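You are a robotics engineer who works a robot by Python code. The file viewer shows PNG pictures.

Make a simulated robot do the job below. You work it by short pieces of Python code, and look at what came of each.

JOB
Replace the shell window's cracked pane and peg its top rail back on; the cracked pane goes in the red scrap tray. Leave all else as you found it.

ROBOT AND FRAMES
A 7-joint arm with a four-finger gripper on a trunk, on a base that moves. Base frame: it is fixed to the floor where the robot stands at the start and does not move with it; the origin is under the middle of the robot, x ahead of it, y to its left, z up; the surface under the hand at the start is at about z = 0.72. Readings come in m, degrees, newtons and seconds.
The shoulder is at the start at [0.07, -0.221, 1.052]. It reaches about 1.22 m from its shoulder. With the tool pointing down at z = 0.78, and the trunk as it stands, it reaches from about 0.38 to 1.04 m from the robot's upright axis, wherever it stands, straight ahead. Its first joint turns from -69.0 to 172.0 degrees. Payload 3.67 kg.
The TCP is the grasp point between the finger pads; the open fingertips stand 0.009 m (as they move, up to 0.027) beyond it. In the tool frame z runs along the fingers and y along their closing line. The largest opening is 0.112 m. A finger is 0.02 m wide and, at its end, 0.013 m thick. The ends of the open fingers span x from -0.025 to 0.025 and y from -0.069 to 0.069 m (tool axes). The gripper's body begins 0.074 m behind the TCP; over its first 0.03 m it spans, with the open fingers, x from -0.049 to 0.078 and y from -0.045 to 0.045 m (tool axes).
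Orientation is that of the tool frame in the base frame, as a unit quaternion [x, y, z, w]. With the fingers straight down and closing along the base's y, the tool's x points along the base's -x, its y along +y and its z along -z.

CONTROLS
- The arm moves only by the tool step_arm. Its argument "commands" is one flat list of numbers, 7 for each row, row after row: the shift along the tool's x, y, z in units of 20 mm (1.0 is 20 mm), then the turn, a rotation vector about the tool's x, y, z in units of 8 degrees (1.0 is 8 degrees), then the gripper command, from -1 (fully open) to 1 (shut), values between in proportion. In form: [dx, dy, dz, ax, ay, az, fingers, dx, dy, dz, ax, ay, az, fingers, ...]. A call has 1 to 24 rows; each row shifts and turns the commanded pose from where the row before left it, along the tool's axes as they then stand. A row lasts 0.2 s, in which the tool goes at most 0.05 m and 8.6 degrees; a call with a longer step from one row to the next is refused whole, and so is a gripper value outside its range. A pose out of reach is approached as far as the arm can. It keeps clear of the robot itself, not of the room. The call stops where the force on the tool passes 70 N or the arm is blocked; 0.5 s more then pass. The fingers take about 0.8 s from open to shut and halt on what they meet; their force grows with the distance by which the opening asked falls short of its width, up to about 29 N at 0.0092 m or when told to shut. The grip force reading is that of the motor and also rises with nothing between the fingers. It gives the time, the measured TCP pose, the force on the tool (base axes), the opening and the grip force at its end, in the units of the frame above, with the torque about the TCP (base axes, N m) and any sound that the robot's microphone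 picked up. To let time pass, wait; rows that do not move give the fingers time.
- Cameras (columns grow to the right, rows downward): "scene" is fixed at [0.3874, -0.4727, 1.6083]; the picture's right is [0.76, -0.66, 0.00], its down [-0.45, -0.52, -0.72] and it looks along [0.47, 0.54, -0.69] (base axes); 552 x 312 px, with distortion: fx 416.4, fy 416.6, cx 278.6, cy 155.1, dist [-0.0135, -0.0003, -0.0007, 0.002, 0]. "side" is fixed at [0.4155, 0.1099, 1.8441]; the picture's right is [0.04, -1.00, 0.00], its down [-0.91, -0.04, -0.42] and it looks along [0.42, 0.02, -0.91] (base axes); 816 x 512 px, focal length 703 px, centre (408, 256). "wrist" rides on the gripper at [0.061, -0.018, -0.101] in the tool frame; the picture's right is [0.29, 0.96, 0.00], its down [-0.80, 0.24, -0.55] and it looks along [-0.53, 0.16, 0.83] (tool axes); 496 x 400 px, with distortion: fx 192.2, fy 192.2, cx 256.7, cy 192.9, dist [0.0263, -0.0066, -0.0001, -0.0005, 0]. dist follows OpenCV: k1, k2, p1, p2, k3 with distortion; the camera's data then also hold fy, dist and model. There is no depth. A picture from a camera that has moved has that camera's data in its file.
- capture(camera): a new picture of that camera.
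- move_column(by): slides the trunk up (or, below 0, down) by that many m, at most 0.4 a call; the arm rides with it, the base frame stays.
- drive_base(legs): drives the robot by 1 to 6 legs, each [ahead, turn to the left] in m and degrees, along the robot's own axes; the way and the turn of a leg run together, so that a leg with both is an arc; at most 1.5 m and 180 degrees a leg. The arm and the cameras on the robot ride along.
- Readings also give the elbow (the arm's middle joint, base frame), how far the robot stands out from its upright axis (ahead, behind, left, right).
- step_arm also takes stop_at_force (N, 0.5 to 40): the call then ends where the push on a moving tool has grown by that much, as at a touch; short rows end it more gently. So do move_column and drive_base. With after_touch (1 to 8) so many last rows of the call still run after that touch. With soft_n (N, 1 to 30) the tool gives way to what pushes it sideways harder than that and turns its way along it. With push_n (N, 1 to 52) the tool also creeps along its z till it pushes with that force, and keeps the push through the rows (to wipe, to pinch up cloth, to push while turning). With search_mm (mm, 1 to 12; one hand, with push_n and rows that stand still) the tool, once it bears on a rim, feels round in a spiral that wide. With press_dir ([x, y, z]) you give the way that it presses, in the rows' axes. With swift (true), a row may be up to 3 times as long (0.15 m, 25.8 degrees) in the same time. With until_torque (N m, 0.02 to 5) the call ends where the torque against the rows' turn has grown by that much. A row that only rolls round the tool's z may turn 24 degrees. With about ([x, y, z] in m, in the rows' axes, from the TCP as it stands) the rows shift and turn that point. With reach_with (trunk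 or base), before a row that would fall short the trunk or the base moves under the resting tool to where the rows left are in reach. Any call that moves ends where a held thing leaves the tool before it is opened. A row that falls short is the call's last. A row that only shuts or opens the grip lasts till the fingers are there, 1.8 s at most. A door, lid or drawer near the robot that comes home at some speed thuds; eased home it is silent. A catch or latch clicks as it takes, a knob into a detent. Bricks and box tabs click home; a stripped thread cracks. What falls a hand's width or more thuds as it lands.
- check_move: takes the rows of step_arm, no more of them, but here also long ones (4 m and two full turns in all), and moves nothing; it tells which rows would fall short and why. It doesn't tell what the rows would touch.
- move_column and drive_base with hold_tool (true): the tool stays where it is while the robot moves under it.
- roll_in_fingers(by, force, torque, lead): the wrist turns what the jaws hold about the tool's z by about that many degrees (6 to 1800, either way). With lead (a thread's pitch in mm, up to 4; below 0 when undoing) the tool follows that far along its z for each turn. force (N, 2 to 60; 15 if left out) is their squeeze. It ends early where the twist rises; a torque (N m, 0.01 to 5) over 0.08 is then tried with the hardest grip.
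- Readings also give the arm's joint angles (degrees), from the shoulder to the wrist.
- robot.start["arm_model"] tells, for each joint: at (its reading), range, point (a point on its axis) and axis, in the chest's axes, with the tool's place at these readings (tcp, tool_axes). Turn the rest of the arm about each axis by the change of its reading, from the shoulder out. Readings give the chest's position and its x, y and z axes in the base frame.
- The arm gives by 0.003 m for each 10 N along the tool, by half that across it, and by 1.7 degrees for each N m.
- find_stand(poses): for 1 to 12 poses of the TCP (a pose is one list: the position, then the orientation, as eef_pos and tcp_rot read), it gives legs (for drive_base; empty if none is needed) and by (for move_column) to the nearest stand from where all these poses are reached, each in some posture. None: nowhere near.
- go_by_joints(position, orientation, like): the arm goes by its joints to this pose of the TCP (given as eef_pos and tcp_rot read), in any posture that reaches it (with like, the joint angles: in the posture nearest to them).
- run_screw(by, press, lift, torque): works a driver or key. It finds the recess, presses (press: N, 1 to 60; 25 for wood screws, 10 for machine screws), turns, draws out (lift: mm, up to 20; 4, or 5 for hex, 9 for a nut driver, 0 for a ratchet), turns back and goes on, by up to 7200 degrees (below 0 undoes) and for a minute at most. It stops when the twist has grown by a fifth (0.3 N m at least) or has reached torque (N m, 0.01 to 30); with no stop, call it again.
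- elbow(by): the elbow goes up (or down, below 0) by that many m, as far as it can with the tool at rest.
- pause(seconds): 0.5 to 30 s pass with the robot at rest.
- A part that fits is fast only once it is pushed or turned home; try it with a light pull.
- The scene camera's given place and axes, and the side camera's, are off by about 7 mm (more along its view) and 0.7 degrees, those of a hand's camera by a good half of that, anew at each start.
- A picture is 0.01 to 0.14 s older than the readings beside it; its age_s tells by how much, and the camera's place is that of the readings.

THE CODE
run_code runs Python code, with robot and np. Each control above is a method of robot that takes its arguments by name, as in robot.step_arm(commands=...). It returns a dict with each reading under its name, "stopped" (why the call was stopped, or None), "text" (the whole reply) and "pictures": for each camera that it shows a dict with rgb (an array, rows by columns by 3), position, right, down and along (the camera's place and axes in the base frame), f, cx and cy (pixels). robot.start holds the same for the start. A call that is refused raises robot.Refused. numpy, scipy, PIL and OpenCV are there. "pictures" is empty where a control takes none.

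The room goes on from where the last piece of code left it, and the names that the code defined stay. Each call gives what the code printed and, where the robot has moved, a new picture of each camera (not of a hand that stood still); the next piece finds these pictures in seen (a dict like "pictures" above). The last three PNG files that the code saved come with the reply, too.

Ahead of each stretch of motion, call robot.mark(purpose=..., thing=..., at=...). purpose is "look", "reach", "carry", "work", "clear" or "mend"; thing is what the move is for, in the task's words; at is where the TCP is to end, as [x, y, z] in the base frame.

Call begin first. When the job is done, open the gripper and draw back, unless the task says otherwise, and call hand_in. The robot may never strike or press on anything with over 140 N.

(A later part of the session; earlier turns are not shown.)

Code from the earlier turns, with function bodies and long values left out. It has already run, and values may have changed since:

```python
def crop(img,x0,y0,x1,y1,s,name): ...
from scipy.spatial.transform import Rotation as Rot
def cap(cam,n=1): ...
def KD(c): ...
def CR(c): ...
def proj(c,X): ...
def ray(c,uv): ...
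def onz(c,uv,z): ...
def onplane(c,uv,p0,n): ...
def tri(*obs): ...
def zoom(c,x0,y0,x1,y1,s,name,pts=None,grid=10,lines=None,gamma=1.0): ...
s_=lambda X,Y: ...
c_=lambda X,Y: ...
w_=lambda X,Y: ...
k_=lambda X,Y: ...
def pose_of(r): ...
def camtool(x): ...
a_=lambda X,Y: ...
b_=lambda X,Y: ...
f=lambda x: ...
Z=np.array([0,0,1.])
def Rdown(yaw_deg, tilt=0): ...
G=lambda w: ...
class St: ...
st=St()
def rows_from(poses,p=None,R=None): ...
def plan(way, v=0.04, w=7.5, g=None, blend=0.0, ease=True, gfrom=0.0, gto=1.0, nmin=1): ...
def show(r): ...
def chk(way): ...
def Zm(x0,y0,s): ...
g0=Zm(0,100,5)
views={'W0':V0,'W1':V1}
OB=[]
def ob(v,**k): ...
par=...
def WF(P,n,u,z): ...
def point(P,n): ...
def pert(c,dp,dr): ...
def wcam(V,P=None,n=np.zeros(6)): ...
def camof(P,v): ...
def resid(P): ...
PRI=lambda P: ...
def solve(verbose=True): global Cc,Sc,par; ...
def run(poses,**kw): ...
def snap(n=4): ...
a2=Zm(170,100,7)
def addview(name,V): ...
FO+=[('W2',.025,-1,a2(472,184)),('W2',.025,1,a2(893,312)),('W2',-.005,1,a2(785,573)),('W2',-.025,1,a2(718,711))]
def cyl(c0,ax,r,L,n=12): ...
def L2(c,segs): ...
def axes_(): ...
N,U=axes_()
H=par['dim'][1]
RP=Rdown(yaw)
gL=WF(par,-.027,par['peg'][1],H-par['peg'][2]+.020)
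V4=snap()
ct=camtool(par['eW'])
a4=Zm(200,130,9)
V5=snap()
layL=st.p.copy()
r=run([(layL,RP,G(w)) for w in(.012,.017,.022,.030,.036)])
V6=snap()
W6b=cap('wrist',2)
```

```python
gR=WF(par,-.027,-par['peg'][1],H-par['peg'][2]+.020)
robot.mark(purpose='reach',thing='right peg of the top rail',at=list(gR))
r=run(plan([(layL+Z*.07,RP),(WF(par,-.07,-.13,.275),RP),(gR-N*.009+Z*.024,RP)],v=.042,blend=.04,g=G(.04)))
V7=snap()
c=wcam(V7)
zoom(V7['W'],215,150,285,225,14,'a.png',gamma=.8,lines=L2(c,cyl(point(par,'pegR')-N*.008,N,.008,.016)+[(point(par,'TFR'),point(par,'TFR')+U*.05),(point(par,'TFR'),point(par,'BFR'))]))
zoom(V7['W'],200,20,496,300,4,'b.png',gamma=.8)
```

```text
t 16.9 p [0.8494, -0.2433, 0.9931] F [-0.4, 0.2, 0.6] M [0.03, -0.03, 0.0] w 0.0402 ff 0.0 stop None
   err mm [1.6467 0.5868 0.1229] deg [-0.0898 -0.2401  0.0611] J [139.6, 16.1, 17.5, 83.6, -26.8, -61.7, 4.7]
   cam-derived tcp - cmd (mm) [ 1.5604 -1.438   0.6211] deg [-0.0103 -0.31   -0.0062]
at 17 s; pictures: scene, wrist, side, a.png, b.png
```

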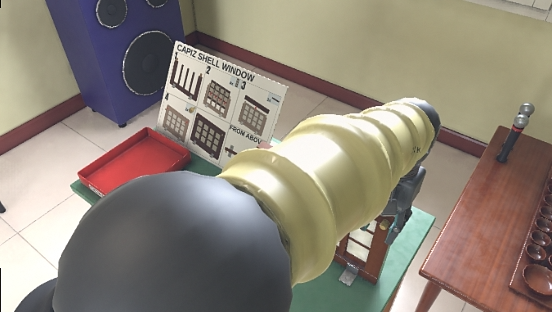

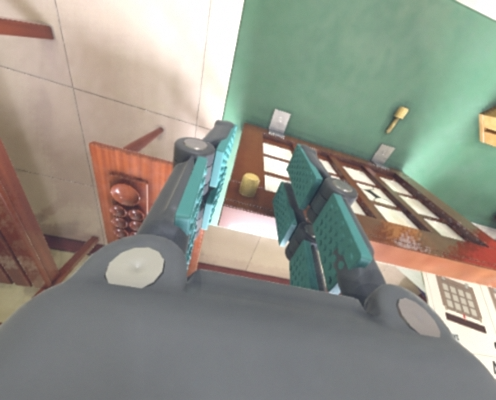

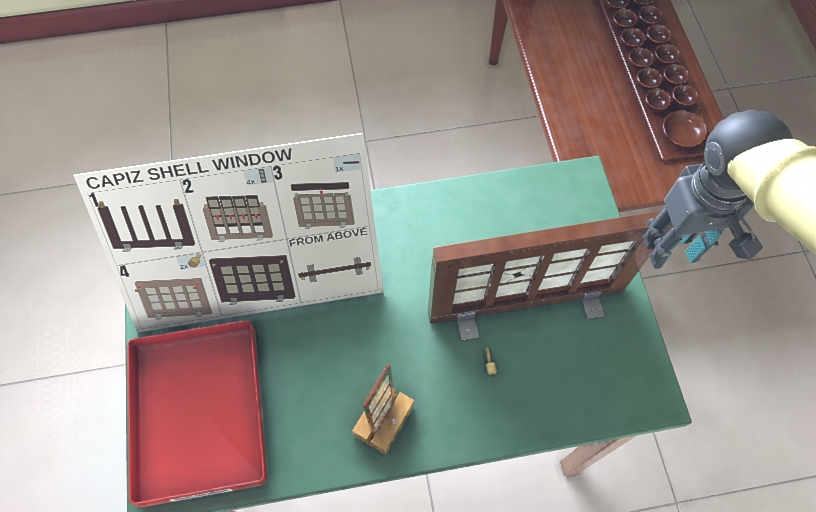

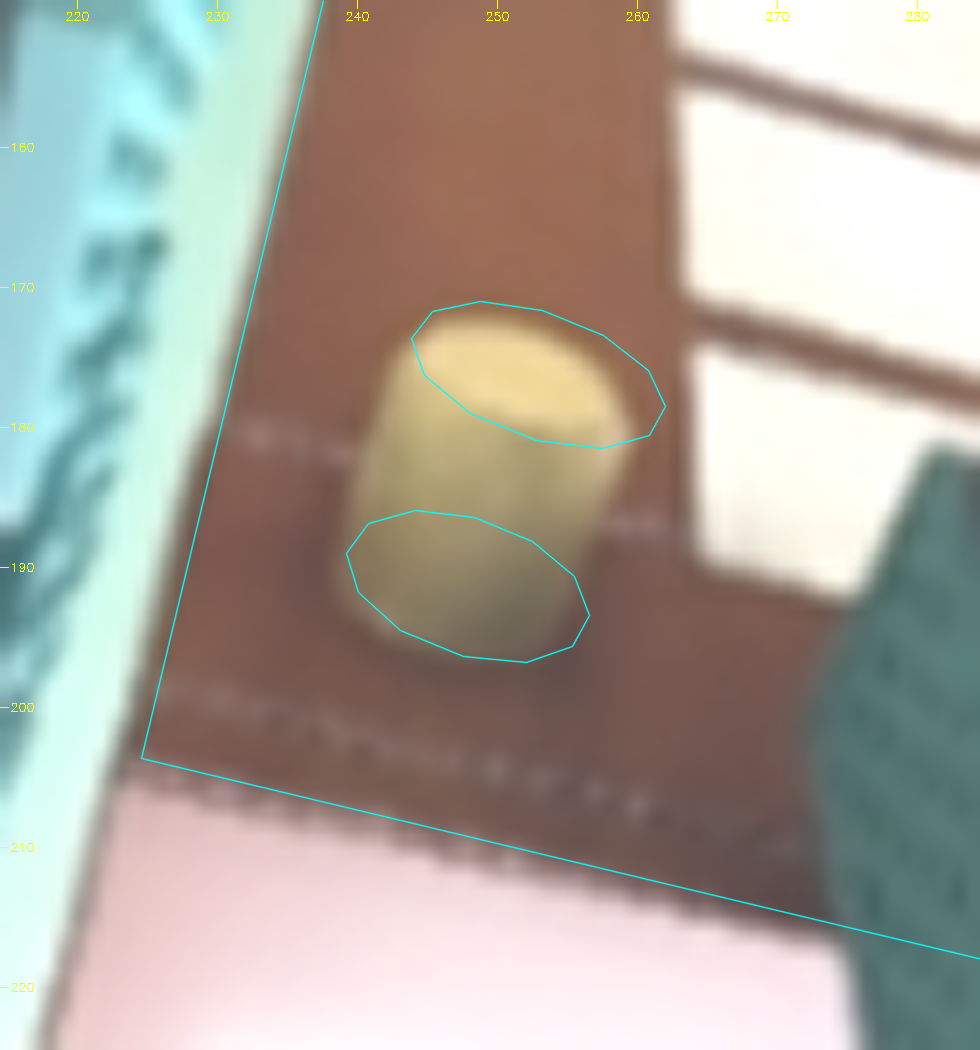

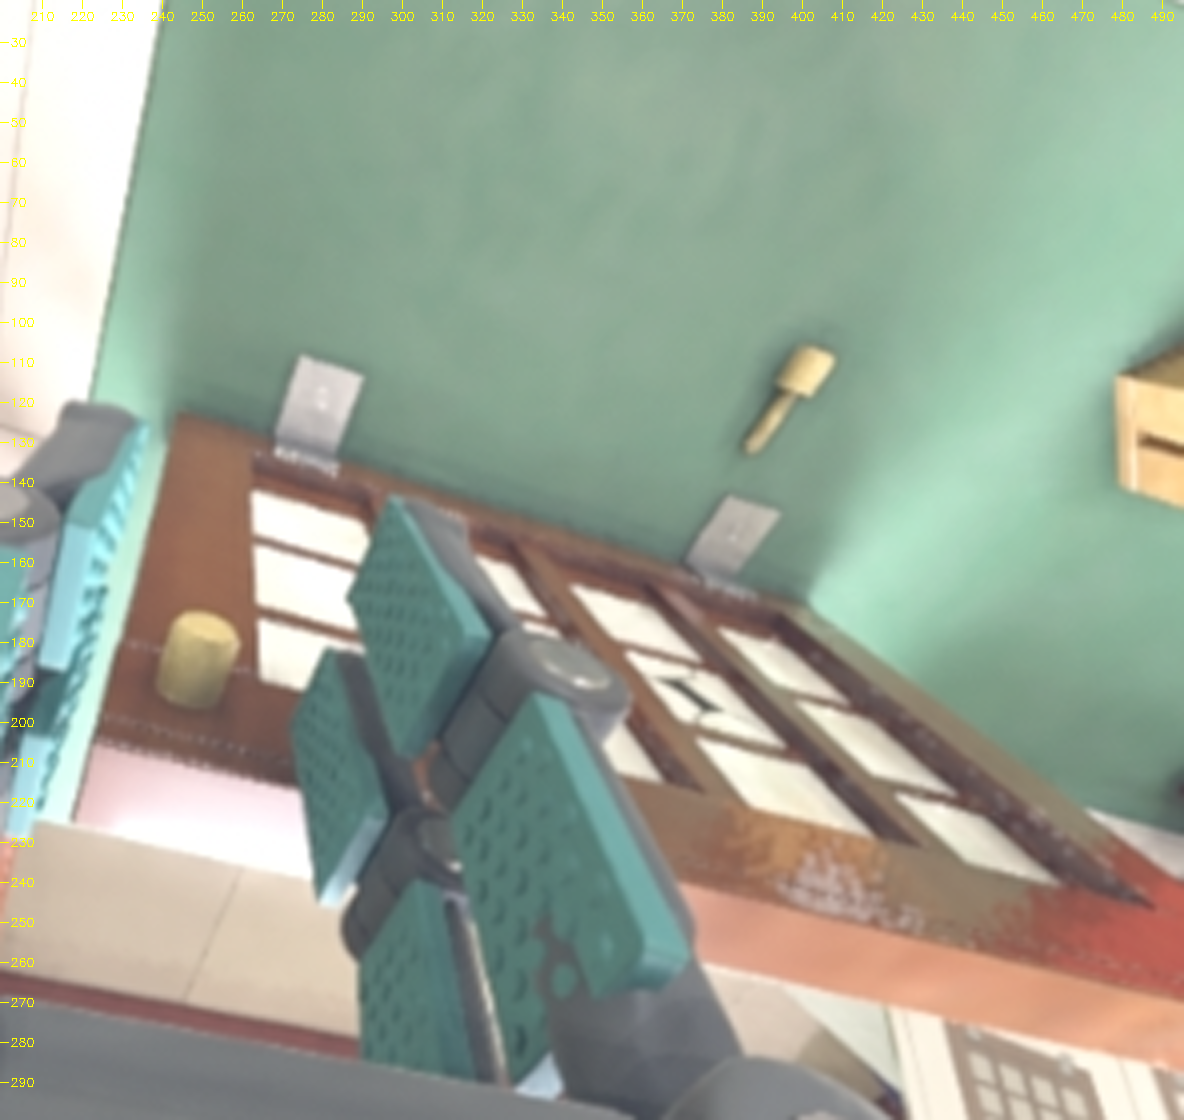

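```python
a7=Zm(215,150,14); b7=Zm(200,20,4)
addview('W7',V7)
ob('W7',TFR=a7(122,779),pegR=a7(482,492),BFR=b7(178,412)+(.8,),bRo=b7(300,354),bRi=b7(365,376),bLi=b7(730,495),bLo=b7(781,512),crack=b7(690,696),TBR=b7(75,823)+(2,))
OB.pop()
par['zt_W7']=np.array([.025]); FO+=[('W7',.025,1,a2(893,312))]
solve(False); print(par['win'],par['dim'],par['peg'],par['n_W7'])
def toolpose(name):
    c=camof(par,name); ct=camtool(par['eW']); Rt=CR(c).T@CR(ct); return c['position']-Rt@ct['position'],Rt
for n in ('W1','W2','W7'): print(n,(toolpose(n)[0]-views[n].get('cp',np.array([.735,.05,1.03])))*1000)
off=toolpose('W7')[0]-st.p
N,U=axes_(); yaw=np.degrees(par['win'][3]); H=par['dim'][1]; RP=Rdown(yaw)
gR=WF(par,-.0268,-par['peg'][1],H-par['peg'][2]+.0203)-off; print(gR)
r=run(plan([(gR+Z*.008,RP),(gR,RP)],v=.012,g=G(.028),blend=.004))
r=run([(gR,RP,1.)])
V8=snap()
zoom(V8['W'],200,130,310,250,9,'a.png',gamma=.6)
```

```text
rms 0.530719056158246
  big S card [-0.7657 -1.3537]
  big W1 card [ 0.4613 -1.0351]
yaw 12.198112345905074 pegL [0.8098 0.0621 0.9486] pegR [ 0.8748 -0.2389  0.9486]
[ 0.8513 -0.0864  0.7197  0.2129] [0.1713 0.2526 0.0225] [0.0093 0.154  0.0237] [-0.0002  0.0001 -0.0005 -0.0006  0.0004  0.0006]
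W1 [ 1.8042 -2.4113  0.603 ]
W2 [ 1.0748 -1.0541  0.6222]
W7 [ 1.3111 -1.4213  0.1369]
[ 0.8564 -0.2412  0.9688]
t 18.5 p [0.8579, -0.2411, 0.9695] F [0.2, -0.1, -0.2] M [0.01, -0.01, -0.05] w 0.0281 ff 0.8 stop None
   err mm [1.5213 0.0701 0.709 ] deg [ 0.0244 -0.228  -0.1381] J [137.2, 16.2, 18.1, 82.9, -27.7, -60.4, 5.3]
t 19.0 p [0.8574, -0.242, 0.9685] F [-0.4, 0.2, 0.2] M [0.03, 0.0, 0.02] w 0.0149 ff 29.0 stop None
   err mm [ 1.0213 -0.8299 -0.291 ] deg [ 0.1383 -0.2158 -0.0241] J [137.3, 16.2, 18.1, 82.9, -27.7, -60.4, 5.3]
   cam-derived tcp - cmd (mm) [ 2.4899 -0.6555  0.861 ] deg [ 0.1349 -0.1841 -0.0467]
at 19 s; pictures: scene, wrist, side, a.png
```

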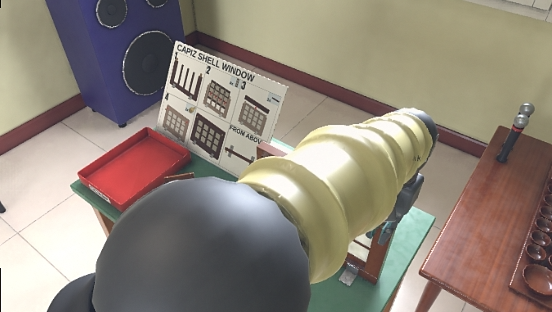

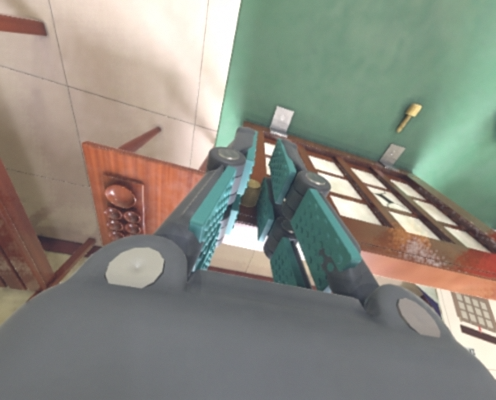

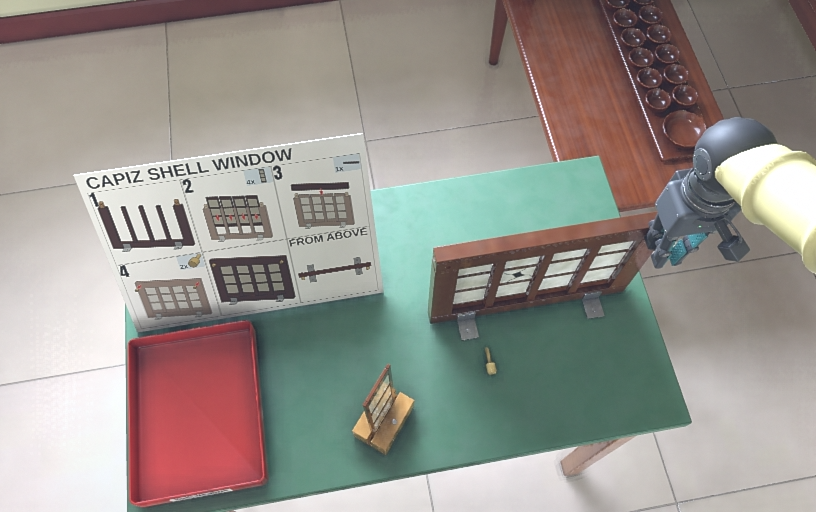

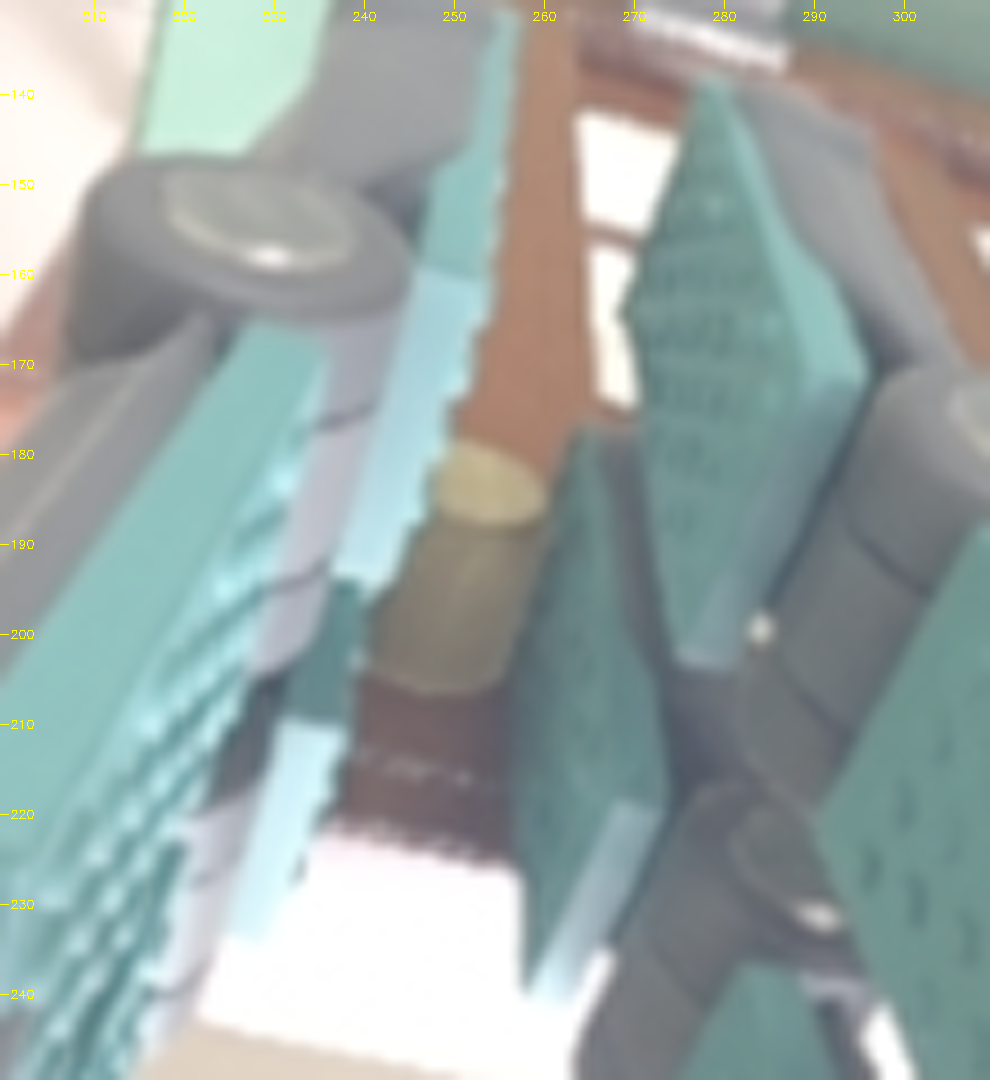

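```python
robot.mark(purpose='work',thing='right peg: pull it out of the top rail',at=list(gR-N*.042))
r=run(plan([(gR-N*.042,RP)],v=.006,ease=False),stop_at_force=30)
V9=snap()
zoom(V9['W'],200,130,310,250,9,'a.png',gamma=.6)
```

```text
t 21.1 p [0.8176, -0.2502, 0.9685] F [-0.8, 0.3, 0.0] M [-0.02, -0.02, -0.01] w 0.0149 ff 28.9 stop None
   err mm [ 2.273  -0.1556 -0.291 ] deg [ 0.1505 -0.3298 -0.0241] J [141.5, 17.5, 16.3, 90.2, -28.3, -57.4, 6.4]
   cam-derived tcp - cmd (mm) [ 2.1288 -1.8761  0.3112] deg [ 0.1499 -0.2271 -0.0684]
at 21 s; pictures: scene, wrist, side, a.png
```

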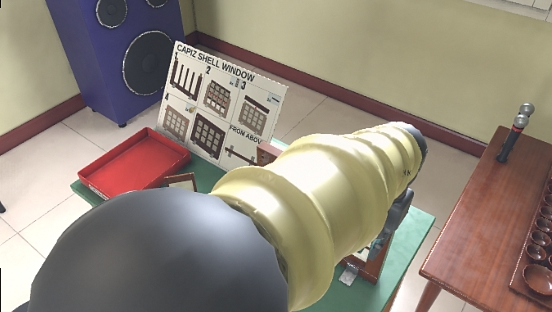

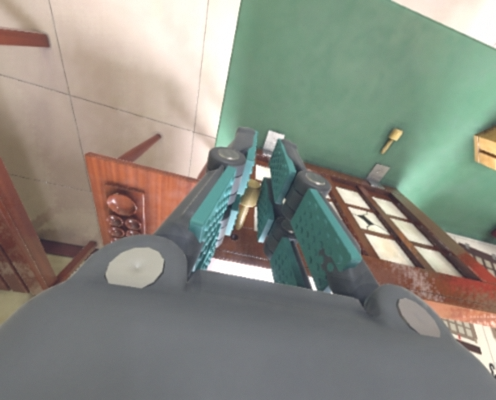

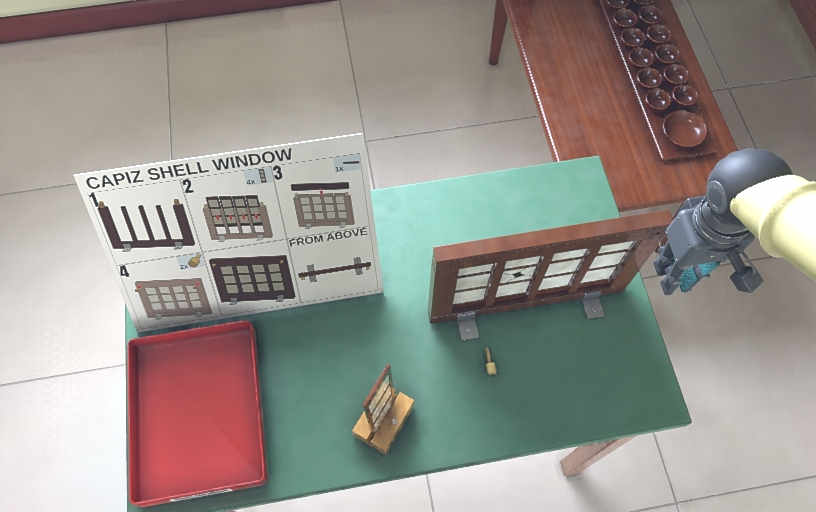

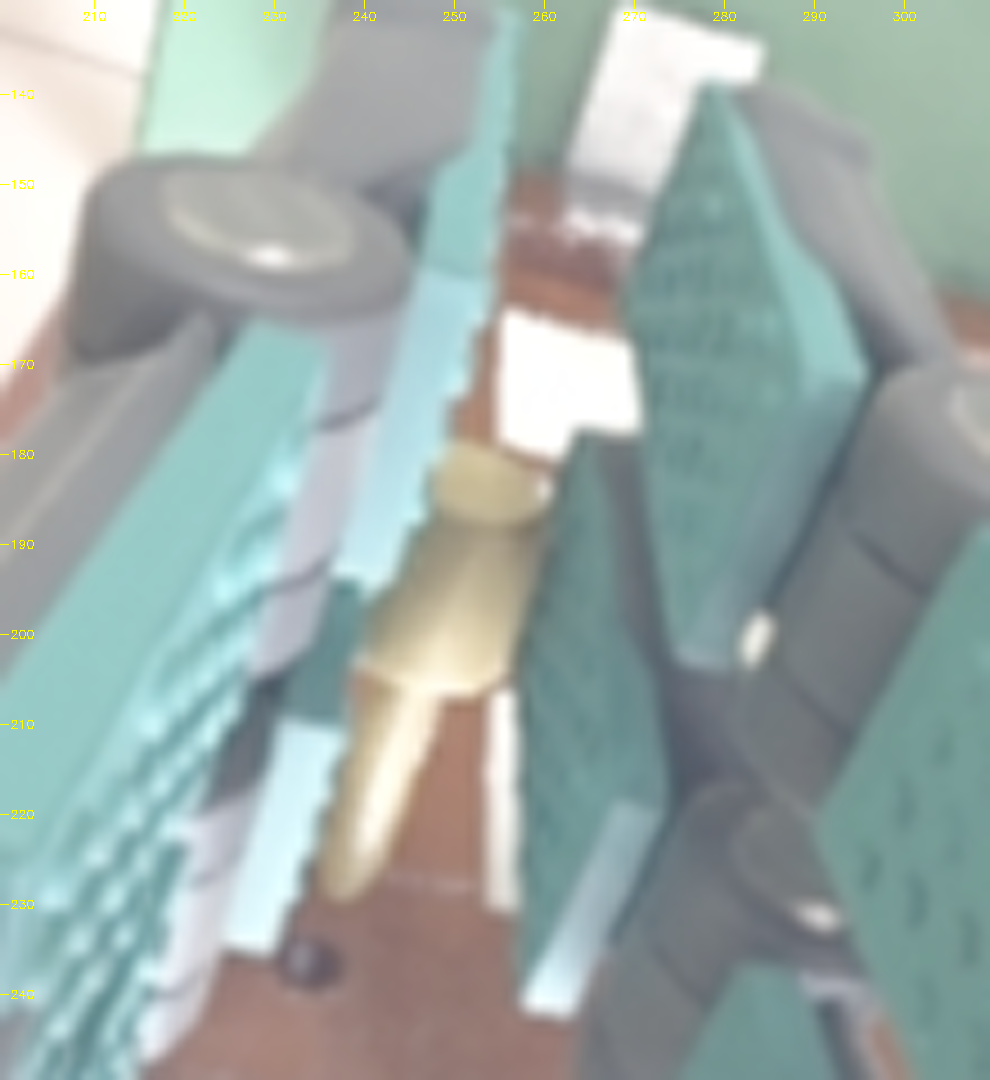

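```python
layR=WF(par,-.115,-.07,.028)
robot.mark(purpose='carry',thing='right peg: lay it on the table',at=list(layR))
r=run(plan([(WF(par,-.11,-.11,.20),RP),(layR+Z*.005,RP)],v=.035,blend=.04))
r=run(plan([(layR-Z*.006,RP)],v=.001,ease=False),stop_at_force=2.5)
if r['stopped']:
    st.p=np.r_[layR[:2],st.mp[2]]; st.R=RP.copy(); layR=st.p.copy()
    robot.mark(purpose='clear',thing='right peg: let go',at=list(layR))
    r=run([(layR,RP,G(w)) for w in(.012,.017,.022,.030,.036)])
V10=snap()
zoom(V10['W'],200,130,310,250,9,'a.png',gamma=.6)
```

```text
t 23.2 p [0.7545, -0.1783, 0.7529] F [0.4, -0.7, 0.5] M [-0.01, 0.0, 0.0] w 0.0149 ff 28.7 stop None
   err mm [0.7639 0.8399 0.161 ] deg [ 0.0122 -0.114  -0.0241] J [130.1, 10.0, 14.0, 101.6, -31.7, -34.0, 16.6]
t 25.0 p [0.7536, -0.1782, 0.748] F [0.4, -0.1, -0.1] M [0.01, -0.01, 0.0] w 0.0149 ff 28.4 stop stopped in row 7: the force on the tool changed by as much as was asked; the commanded pose now lies on the row's line, as far along as the tool got
   err mm [-0.1361  0.9399  6.261 ] deg [ 0.0122 -0.114  -0.0241] J [129.6, 9.8, 13.9, 101.5, -31.7, -33.6, 16.6]
t 26.6 p [0.7541, -0.1787, 0.7478] F [0.4, -0.3, 0.1] M [-0.02, 0.02, -0.02] w 0.0357 ff 0.1 stop None
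   err mm [ 0.3639  0.4399 -0.2   ] deg [ 0.1262 -0.1018 -0.0241] J [129.6, 9.9, 13.9, 101.4, -31.6, -33.7, 16.5]
   cam-derived tcp - cmd (mm) [ 2.7014 -0.3151 -0.5855] deg [ 0.1285 -0.0471 -0.0655]
at 27 s; pictures: scene, wrist, side, a.png
```

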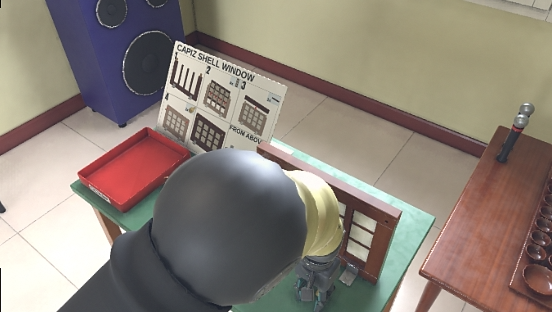

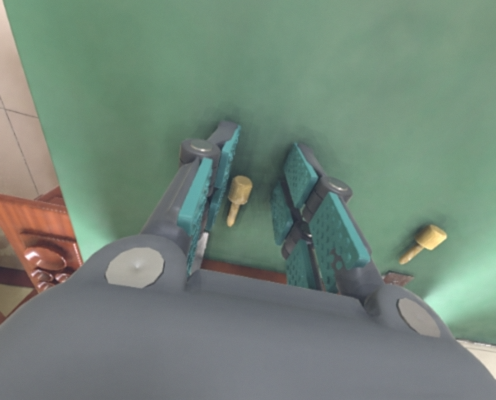

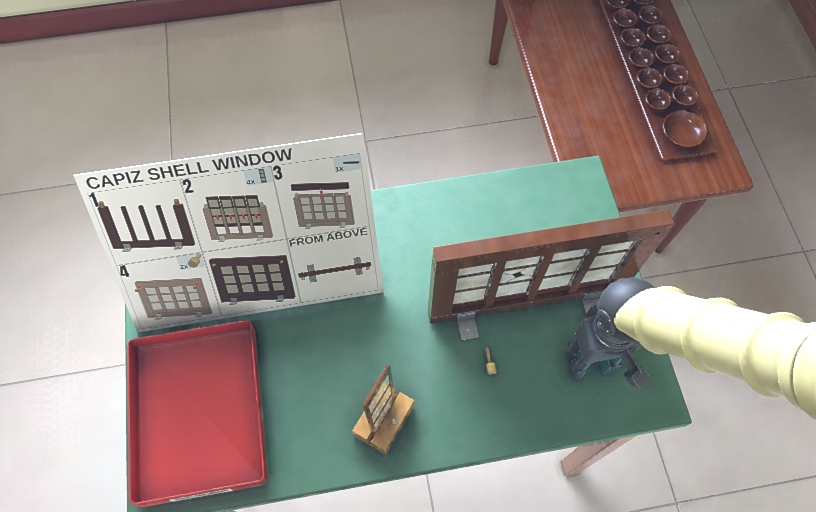

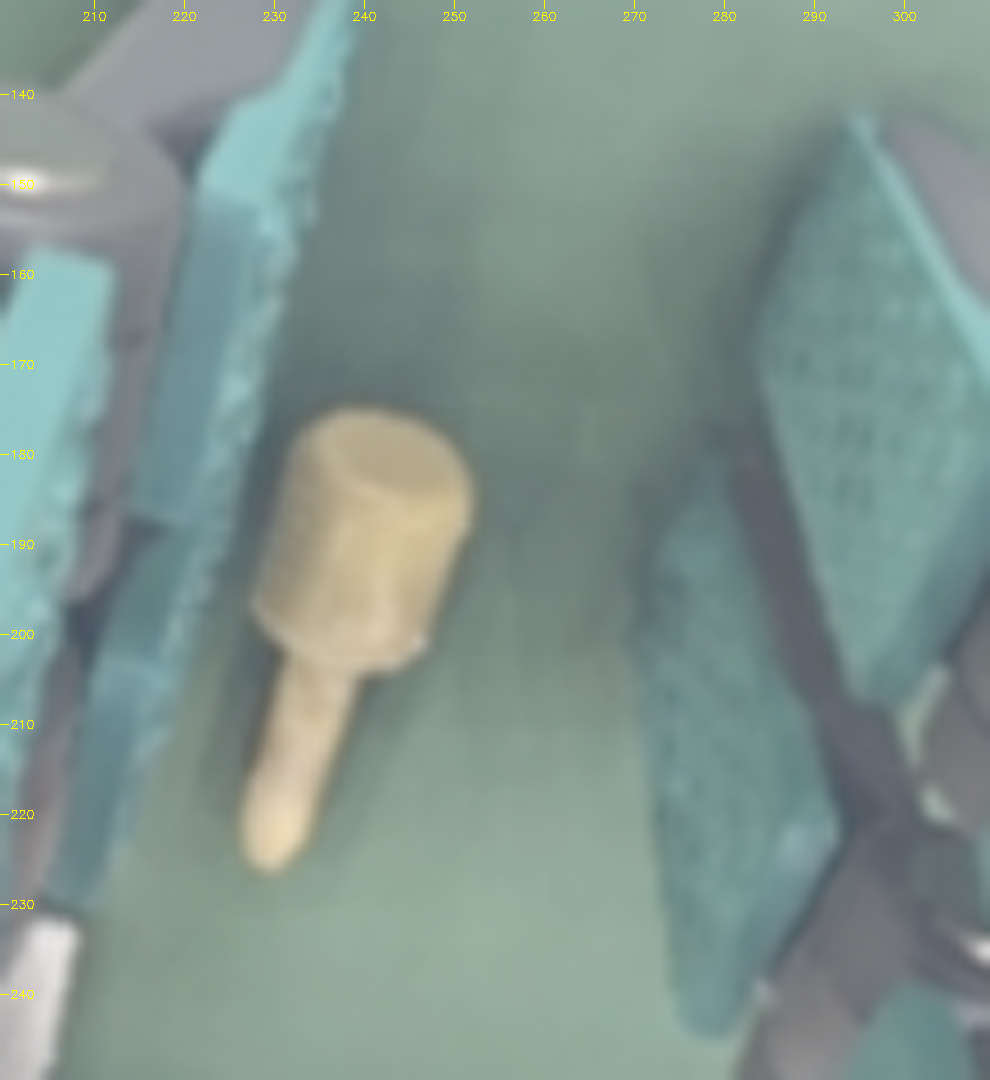

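```python
import time; time.sleep(1.5)
Wb=cap('wrist',3); d=np.abs(Wb['rgbf']-V10['W']['rgbf'])[160:240,220:260].mean(); print('diff',d, np.abs(Wb['rgbf']-V10['W']['rgbf'])[60:120,220:260].mean())
zoom(Wb,200,130,310,250,9,'a.png',gamma=.6)
T=par['dim'][2]
for sg in(1,-1):
    RR=Rdown(yaw+90*sg)
    chk([(WF(par,-.1,-.05,.2),Rdown(yaw+45*sg)),(WF(par,T/2,0,H+.05),RR),(WF(par,T/2,0,H),RR),(WF(par,-.17,0,.04),RR),(WF(par,T/2,.035,H),RR),(WF(par,T/2,.035,H+.22),RR)])
print(st.r['text'])
```

```text
diff 3.6178559027777775 4.177037037037037
every row is in reach
every row is in reach
t: 26.6
eef_pos: [0.7541, -0.1787, 0.7478]
tcp_rot: [-0.106, 0.994, 0.001, 0.001]
wrist_force: [0.4, -0.3, 0.1]
mean force: [0.02, -0.1, 0.11]
moment: [-0.02, 0.02, -0.02]
gripper_width: 0.0357
finger_force: 0.1
joint angles: [129.6, 9.9, 13.9, 101.4, -31.6, -33.7, 16.5]
elbow: [0.4911, -0.3051, 1.3512]
joints allow a turn about the tool's z of: [170.0, -210.0]
trunk travel left (down, up): [-0.5, 0.34]
robot x, y, heading: [-0.0009, -0.0017, 0.2]
stands out: [0.824, 0.28, 0.3, 0.378]
chest position: [0.0, -0.001, 1.0526]
chest axes: [[1.0, 0.0, -0.0002], [0.0, 1.0, 0.0004], [0.0002, -0.0004, 1.0]]
at 27 s; pictures: scene, wrist, side, a.png
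```

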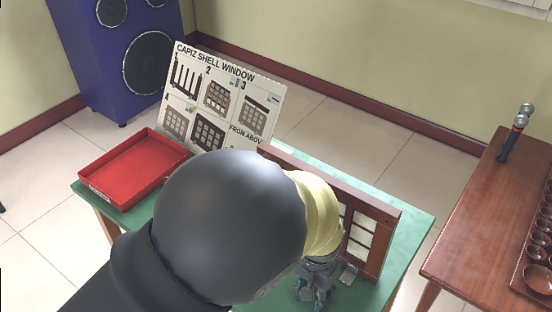

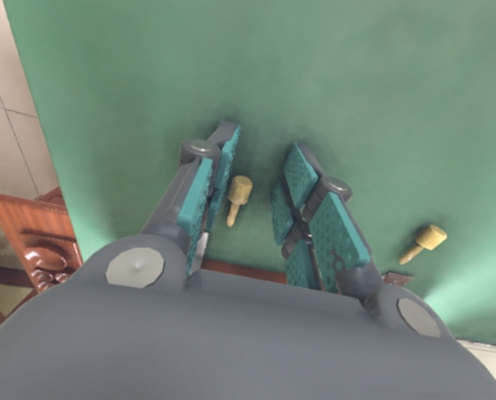

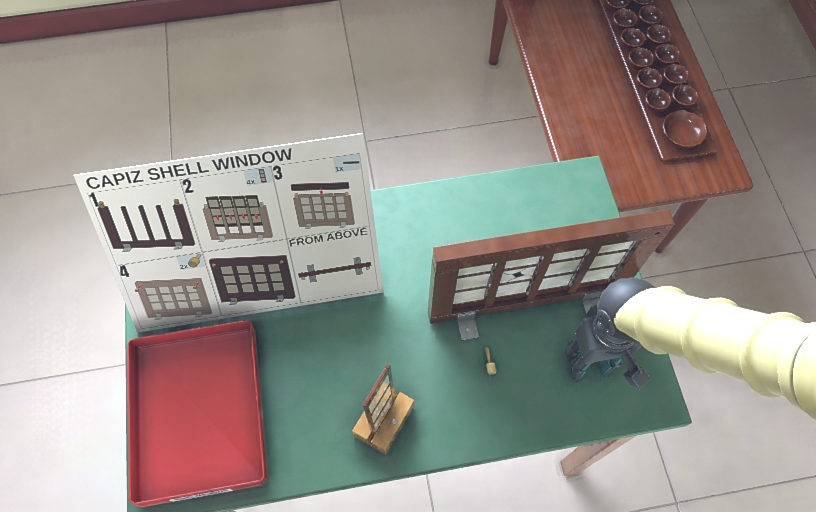

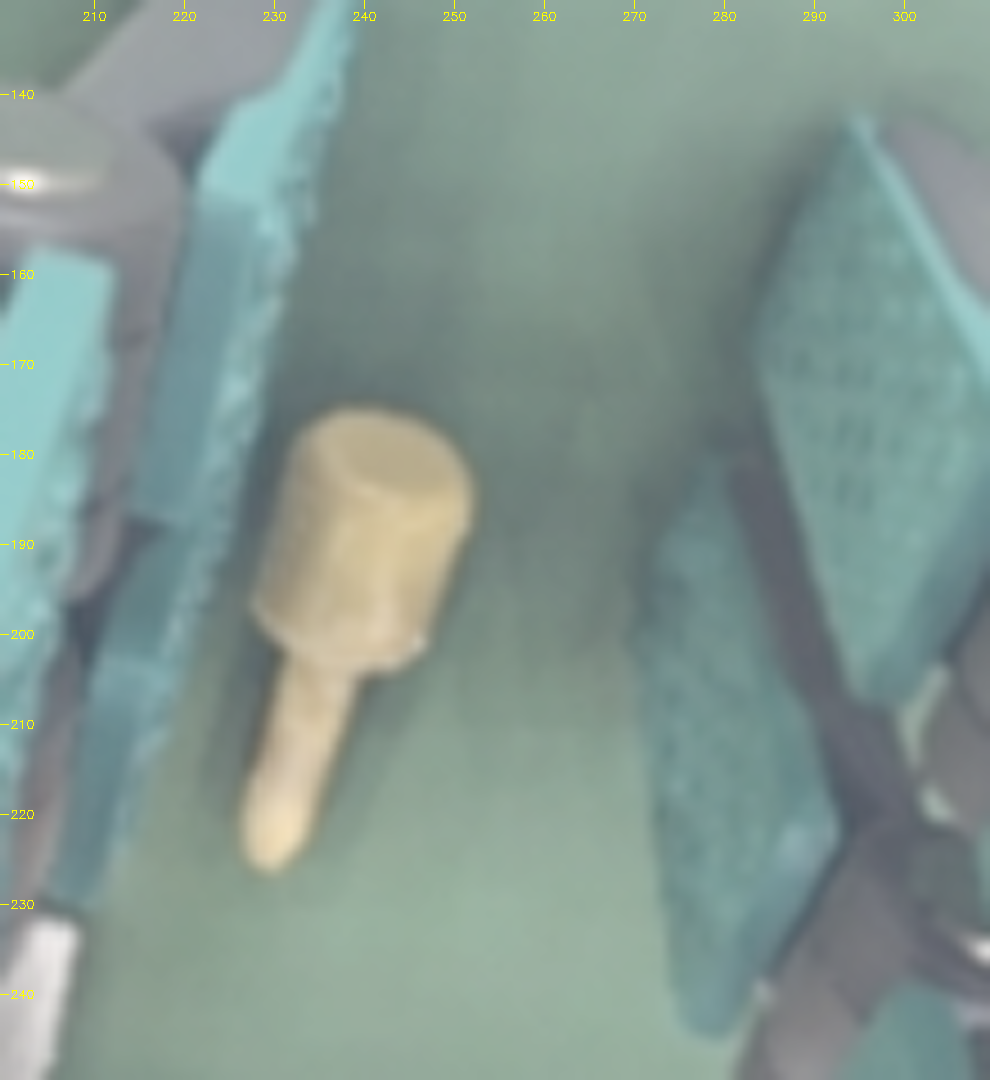

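```python
def Rtray(sg,ang,az=0):
    # pane's lower end swung toward +N (turned by az) by ang
    return Rot.from_euler('z',az,degrees=True).as_matrix()@Rot.from_rotvec(-U*np.radians(ang)).as_matrix()@Rdown(yaw+90*sg)
for nm,uv in dict(a=(128,340),b=(253,321),c=(268,485),d=(134,505)).items():
    X=onz(Sc,uv,0.755)-WF(par,0,0,0); print('tray',nm,X@N,X@U)
print(*tri((Sc,(268,485)),(Cc,g0(607,522))),*tri((Sc,(253,322)),(Cc,g0(950,258))),*tri((Sc,(134,505)),(Cc,g0(389,368))))
for sg in(1,-1):
    RR=Rdown(yaw+90*sg); print('sg',sg)
    w=[(WF(par,-.1,-.05,.2),Rdown(yaw+45*sg)),(WF(par,T/2,0,H+.05),RR),(WF(par,T/2,0,H),RR),(WF(par,-.17,0,.04),RR),(WF(par,T/2,.035,H),RR),(WF(par,T/2,.035,H+.22),RR),
      (WF(par,-.1,.3,.46),Rtray(sg,20)),(WF(par,-.17,.53,.25),Rtray(sg,45)),(WF(par,-.2,.55,.09),Rtray(sg,72)),(WF(par,-.25,.5,.2),Rtray(sg,50)),
      ((.65,.155,1.0),Rdown(-26.6+(180 if sg>0 else 0))),((.65,.155,.94),Rdown(-26.6+(180 if sg>0 else 0))),(WF(par,T/2,.035,H+.22),RR)]
    chk(w[:6]); 
    try: chk([w[0],w[5]]+w[6:])
    except robot.Refused as e: print(e)
```

```text
tray a 0.04505769553430674 0.6643640891029251
tray b 0.042388996780505526 0.46128332694944496
tray c -0.22095417757745933 0.46111533381321856
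tray d -0.21456987096455848 0.6584242550982243
[0.5404 0.314  0.7722] [0.0044, 0.0044] [0.7895 0.3699 0.7685] [0.0006, 0.0006] [0.5036 0.5093 0.7616] [0.0017, 0.0017]
sg 1
every row is in reach
every row is in reach
sg -1
every row is in reach
would fall short: row 4, 5, 6, 7 (row 4: the arm would meet the robot's body; short by 0.126 m and 10.0 degrees; another posture of the arm reaches the last pose; with reach_with the robot looks for a place from which the rows are in reach)
at 27 s; pictures: scene, wrist, side
```

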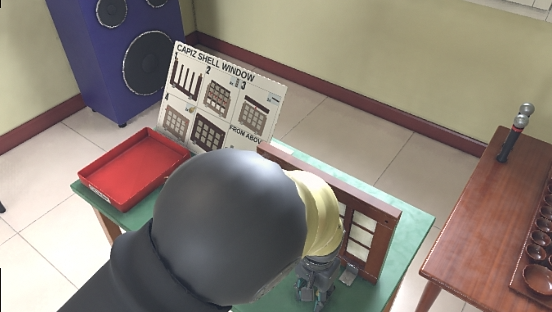

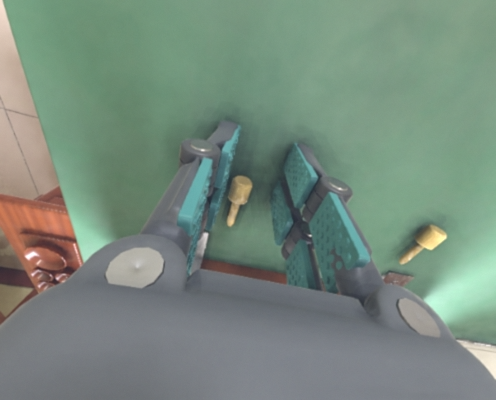

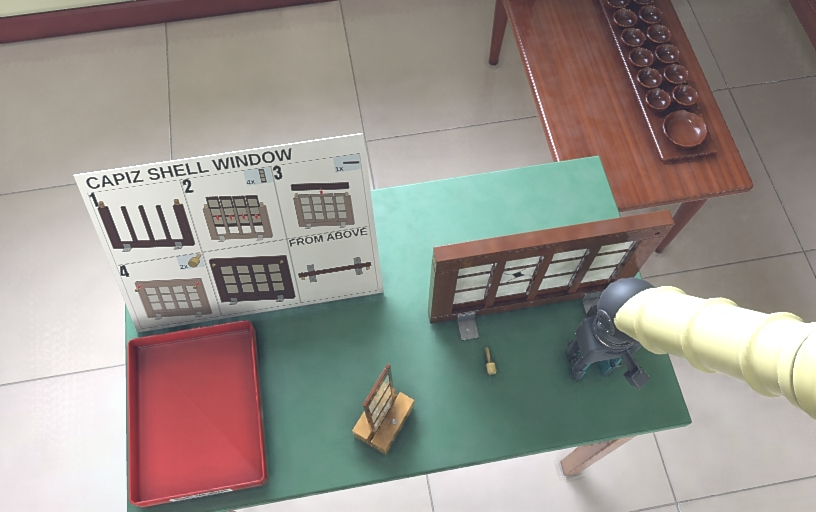

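```python
RR=Rdown(yaw+90)
gRail=WF(par,T/2,0,H-.001)
robot.mark(purpose='reach',thing='top rail',at=list(gRail))
ps=plan([(layR+Z*.06,RP),(WF(par,-.09,-.04,H+.065),Rdown(yaw+55)),(WF(par,T/2,0,H+.065),Rdown(yaw+88)),(WF(par,T/2,0,H+.036),RR)],v=.04,blend=.035,g=G(.05),gfrom=.3)
print(len(ps),[(np.round((p-WF(par,0,0,0))@N,3),np.round(p[2]-par['win'][2]-H,3)) for p,_,_ in ps])
r=run(ps)
V11=snap()
c=wcam(V11)
segs=[(point(par,a),point(par,b)) for a,b in[('TFL','TBL')]]+[(WF(par,n,-.08,H),WF(par,n,par['dim'][0],H)) for n in(0,T)]
zoom(V11['W'],130,0,400,300,4,'a.png',gamma=.8,lines=L2(c,segs))
```

```text
16 [(np.float64(-0.115), np.float64(-0.205)), (np.float64(-0.114), np.float64(-0.169)), (np.float64(-0.112), np.float64(-0.138)), (np.float64(-0.109), np.float64(-0.108)), (np.float64(-0.106), np.float64(-0.079)), (np.float64(-0.102), np.float64(-0.049)), (np.float64(-0.099), np.float64(-0.02)), (np.float64(-0.096), np.float64(0.01)), (np.float64(-0.093), np.float64(0.039)), (np.float64(-0.084), np.float64(0.06)), (np.float64(-0.065), np.float64(0.065)), (np.float64(-0.044), np.float64(0.065)), (np.float64(-0.022), np.float64(0.065)), (np.float64(-0.001), np.float64(0.063)), (np.float64(0.011), np.float64(0.047)), (np.float64(0.011), np.float64(0.036))]
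t 30.4 p [0.8624, -0.0834, 1.0083] F [-0.8, -0.3, 0.4] M [0.0, -0.02, -0.02] w 0.0496 ff 0.0 stop None
   err mm [ 0.049   0.6434 -0.0269] deg [0.072  0.0892 0.1422] J [129.7, 16.2, 42.1, 78.1, -42.9, -71.6, -65.3]
   cam-derived tcp - cmd (mm) [ 1.8666  0.6112 -0.4034] deg [0.2139 0.0272 0.0532]
at 30 s; pictures: scene, wrist, side, a.png
```

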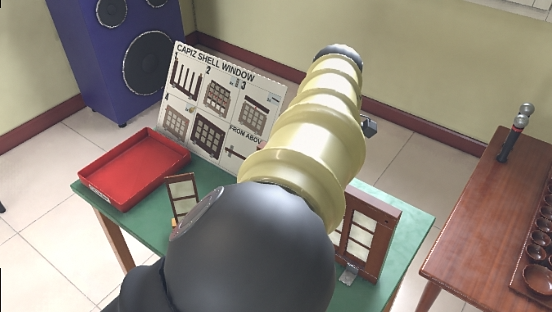

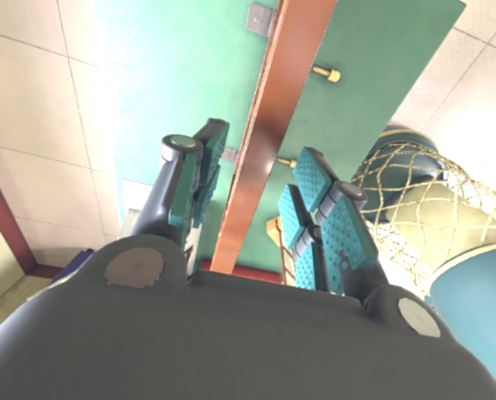

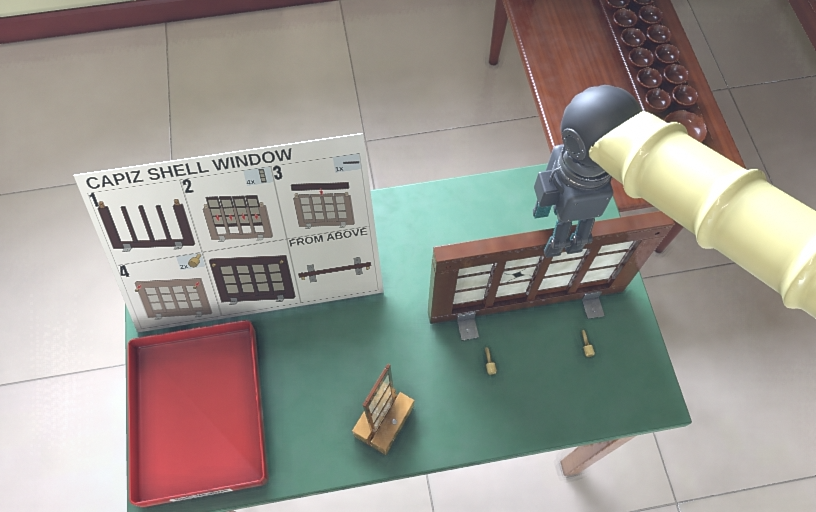

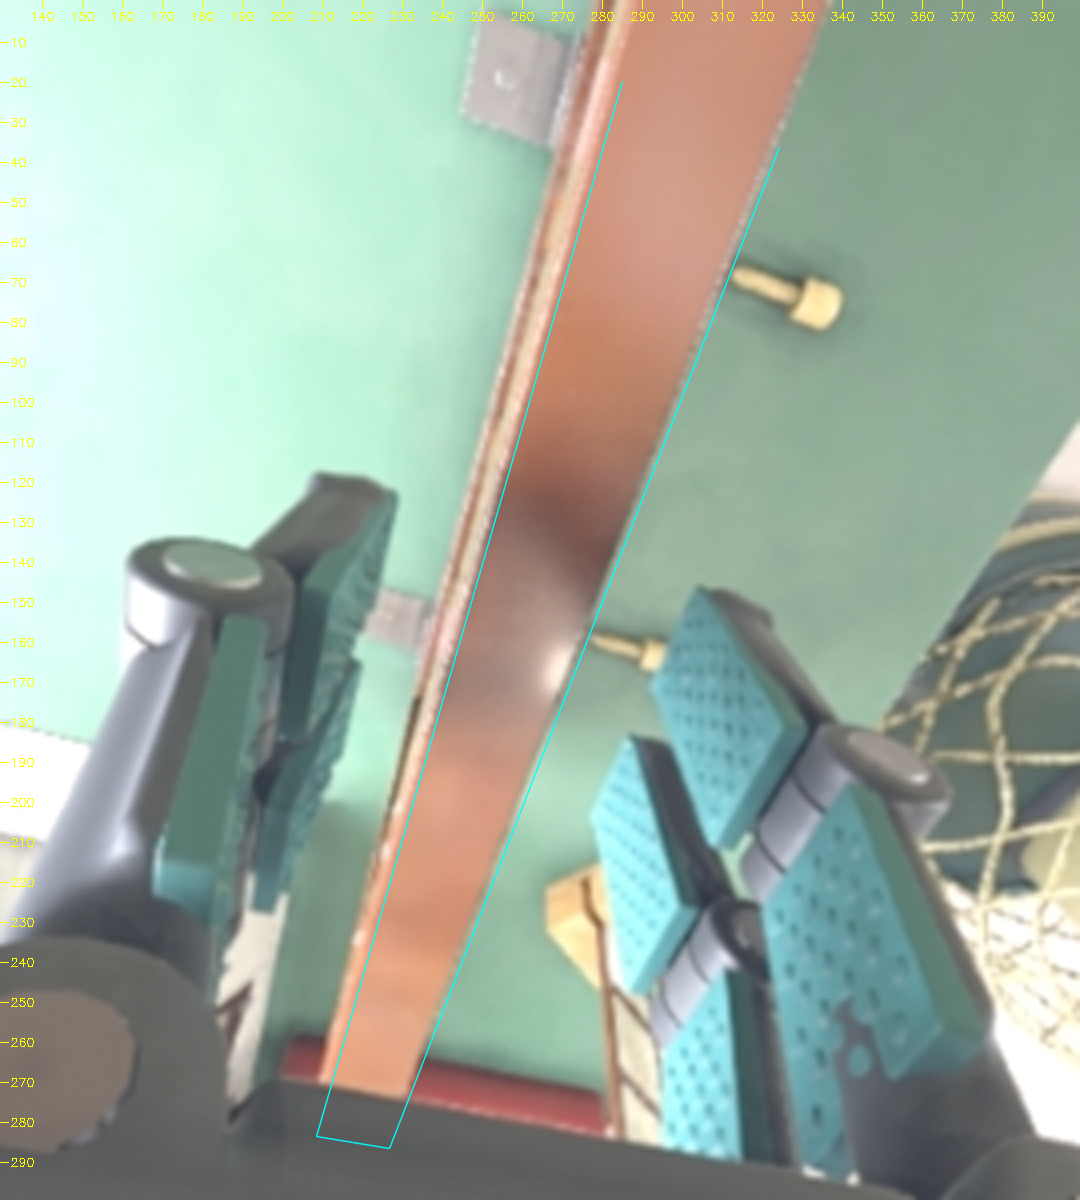

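```python
a11=Zm(130,0,4); ct=camtool(par['eW'])
ys=[]
for X,Y in[(779,120),(590,622),(404,1098),(618,85),(440,665),(327,1082)]:
    q=onz(ct,a11(X,Y),.036); ys.append(q[1]); print(q)
yc=(ys[1]+ys[4])/2; print(yc)
gRail=gRail+RR[:,1]*yc
r=run(plan([(gRail+Z*.015,RR),(gRail,RR)],v=.015,g=G(.036),blend=.005))
r=run([(gRail,RR,1.)]*3); print(r.get('mean force'))
V12=snap()
```

```text
[0.0829 0.0121 0.036 ]
[0.0097 0.0126 0.036 ]
[-0.1442  0.0119  0.036 ]
[ 0.08   -0.0095  0.036 ]
[-0.0069 -0.0118  0.036 ]
[-0.1432 -0.0108  0.036 ]
0.0004301718188458965
t 31.8 p [0.8634, -0.0839, 0.9716] F [-0.5, 0.2, -0.6] M [0.01, 0.03, 0.0] w 0.0363 ff 0.3 stop None
   err mm [1.4695 0.2343 0.2731] deg [0.1439 0.1784 0.1422] J [127.8, 16.4, 41.6, 79.2, -44.2, -69.0, -64.5]
t 32.8 p [0.8616, -0.0846, 0.9714] F [-2.1, -0.5, -0.3] M [-0.07, 0.09, 0.04] w 0.0243 ff 28.8 stop None
   err mm [-0.3305 -0.4657  0.0731] deg [0.1267 0.3395 0.1422] J [127.8, 16.4, 41.6, 79.3, -44.1, -69.2, -64.6]
[-2.06, -0.82, 0.0]
   cam-derived tcp - cmd (mm) [ 2.5858 -0.6057 -1.2099] deg [0.153  0.3118 0.0537]
at 33 s; pictures: scene, wrist, side
```

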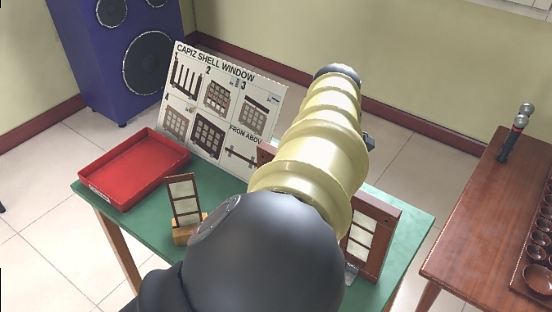

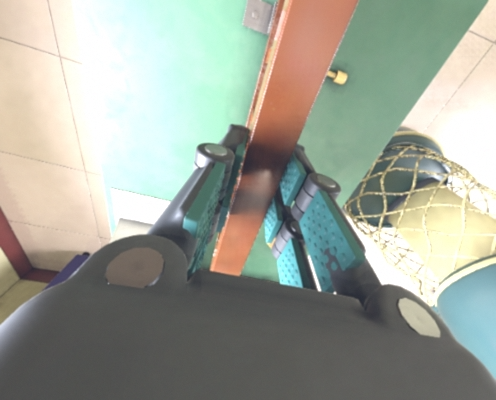

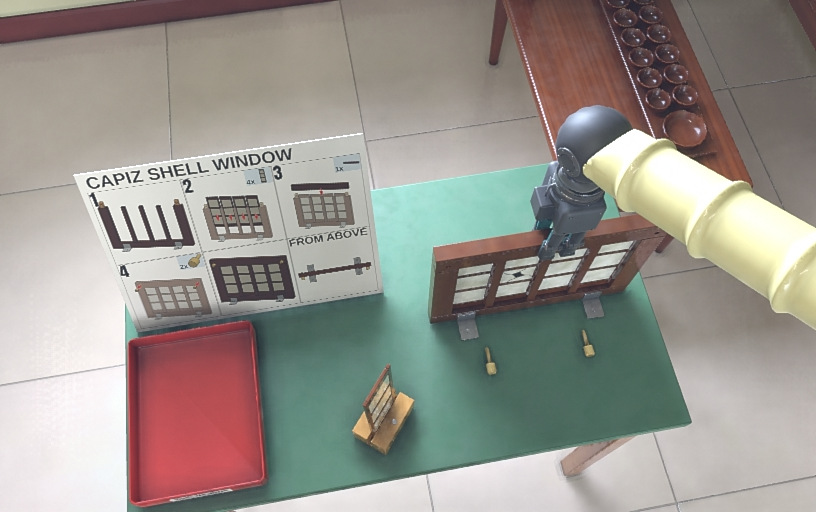

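```python
robot.mark(purpose='work',thing='top rail: lift it off the tenons',at=list(gRail+Z*.055))
upRail=gRail-N*.0004+Z*.055
r=run(plan([(gRail-N*.0004+Z*.005,RR),(upRail,RR)],v=.005,ease=False),stop_at_force=25)
V13=snap()
zoom(V13['S'],420,170,720,340,5,'a.png',gamma=.8)
zoom(V13['W'],170,0,380,290,4,'b.png',gamma=.8)
zoom(V13['C'],330,150,430,290,8,'c.png',gamma=.8)
```

```text
t 35.6 p [0.8619, -0.0836, 1.0252] F [-0.3, 0.3, -0.5] M [0.03, 0.02, -0.01] w 0.0243 ff 28.7 stop None
   err mm [ 0.3604  0.6188 -1.1269] deg [0.2331 0.1064 0.1422] J [130.6, 16.1, 42.3, 77.2, -42.1, -73.1, -65.8]
   cam-derived tcp - cmd (mm) [ 1.2202  0.4821 -0.8154] deg [0.3109 0.2001 0.0059]
at 36 s; pictures: scene, wrist, side, a.png, b.png, c.png
```

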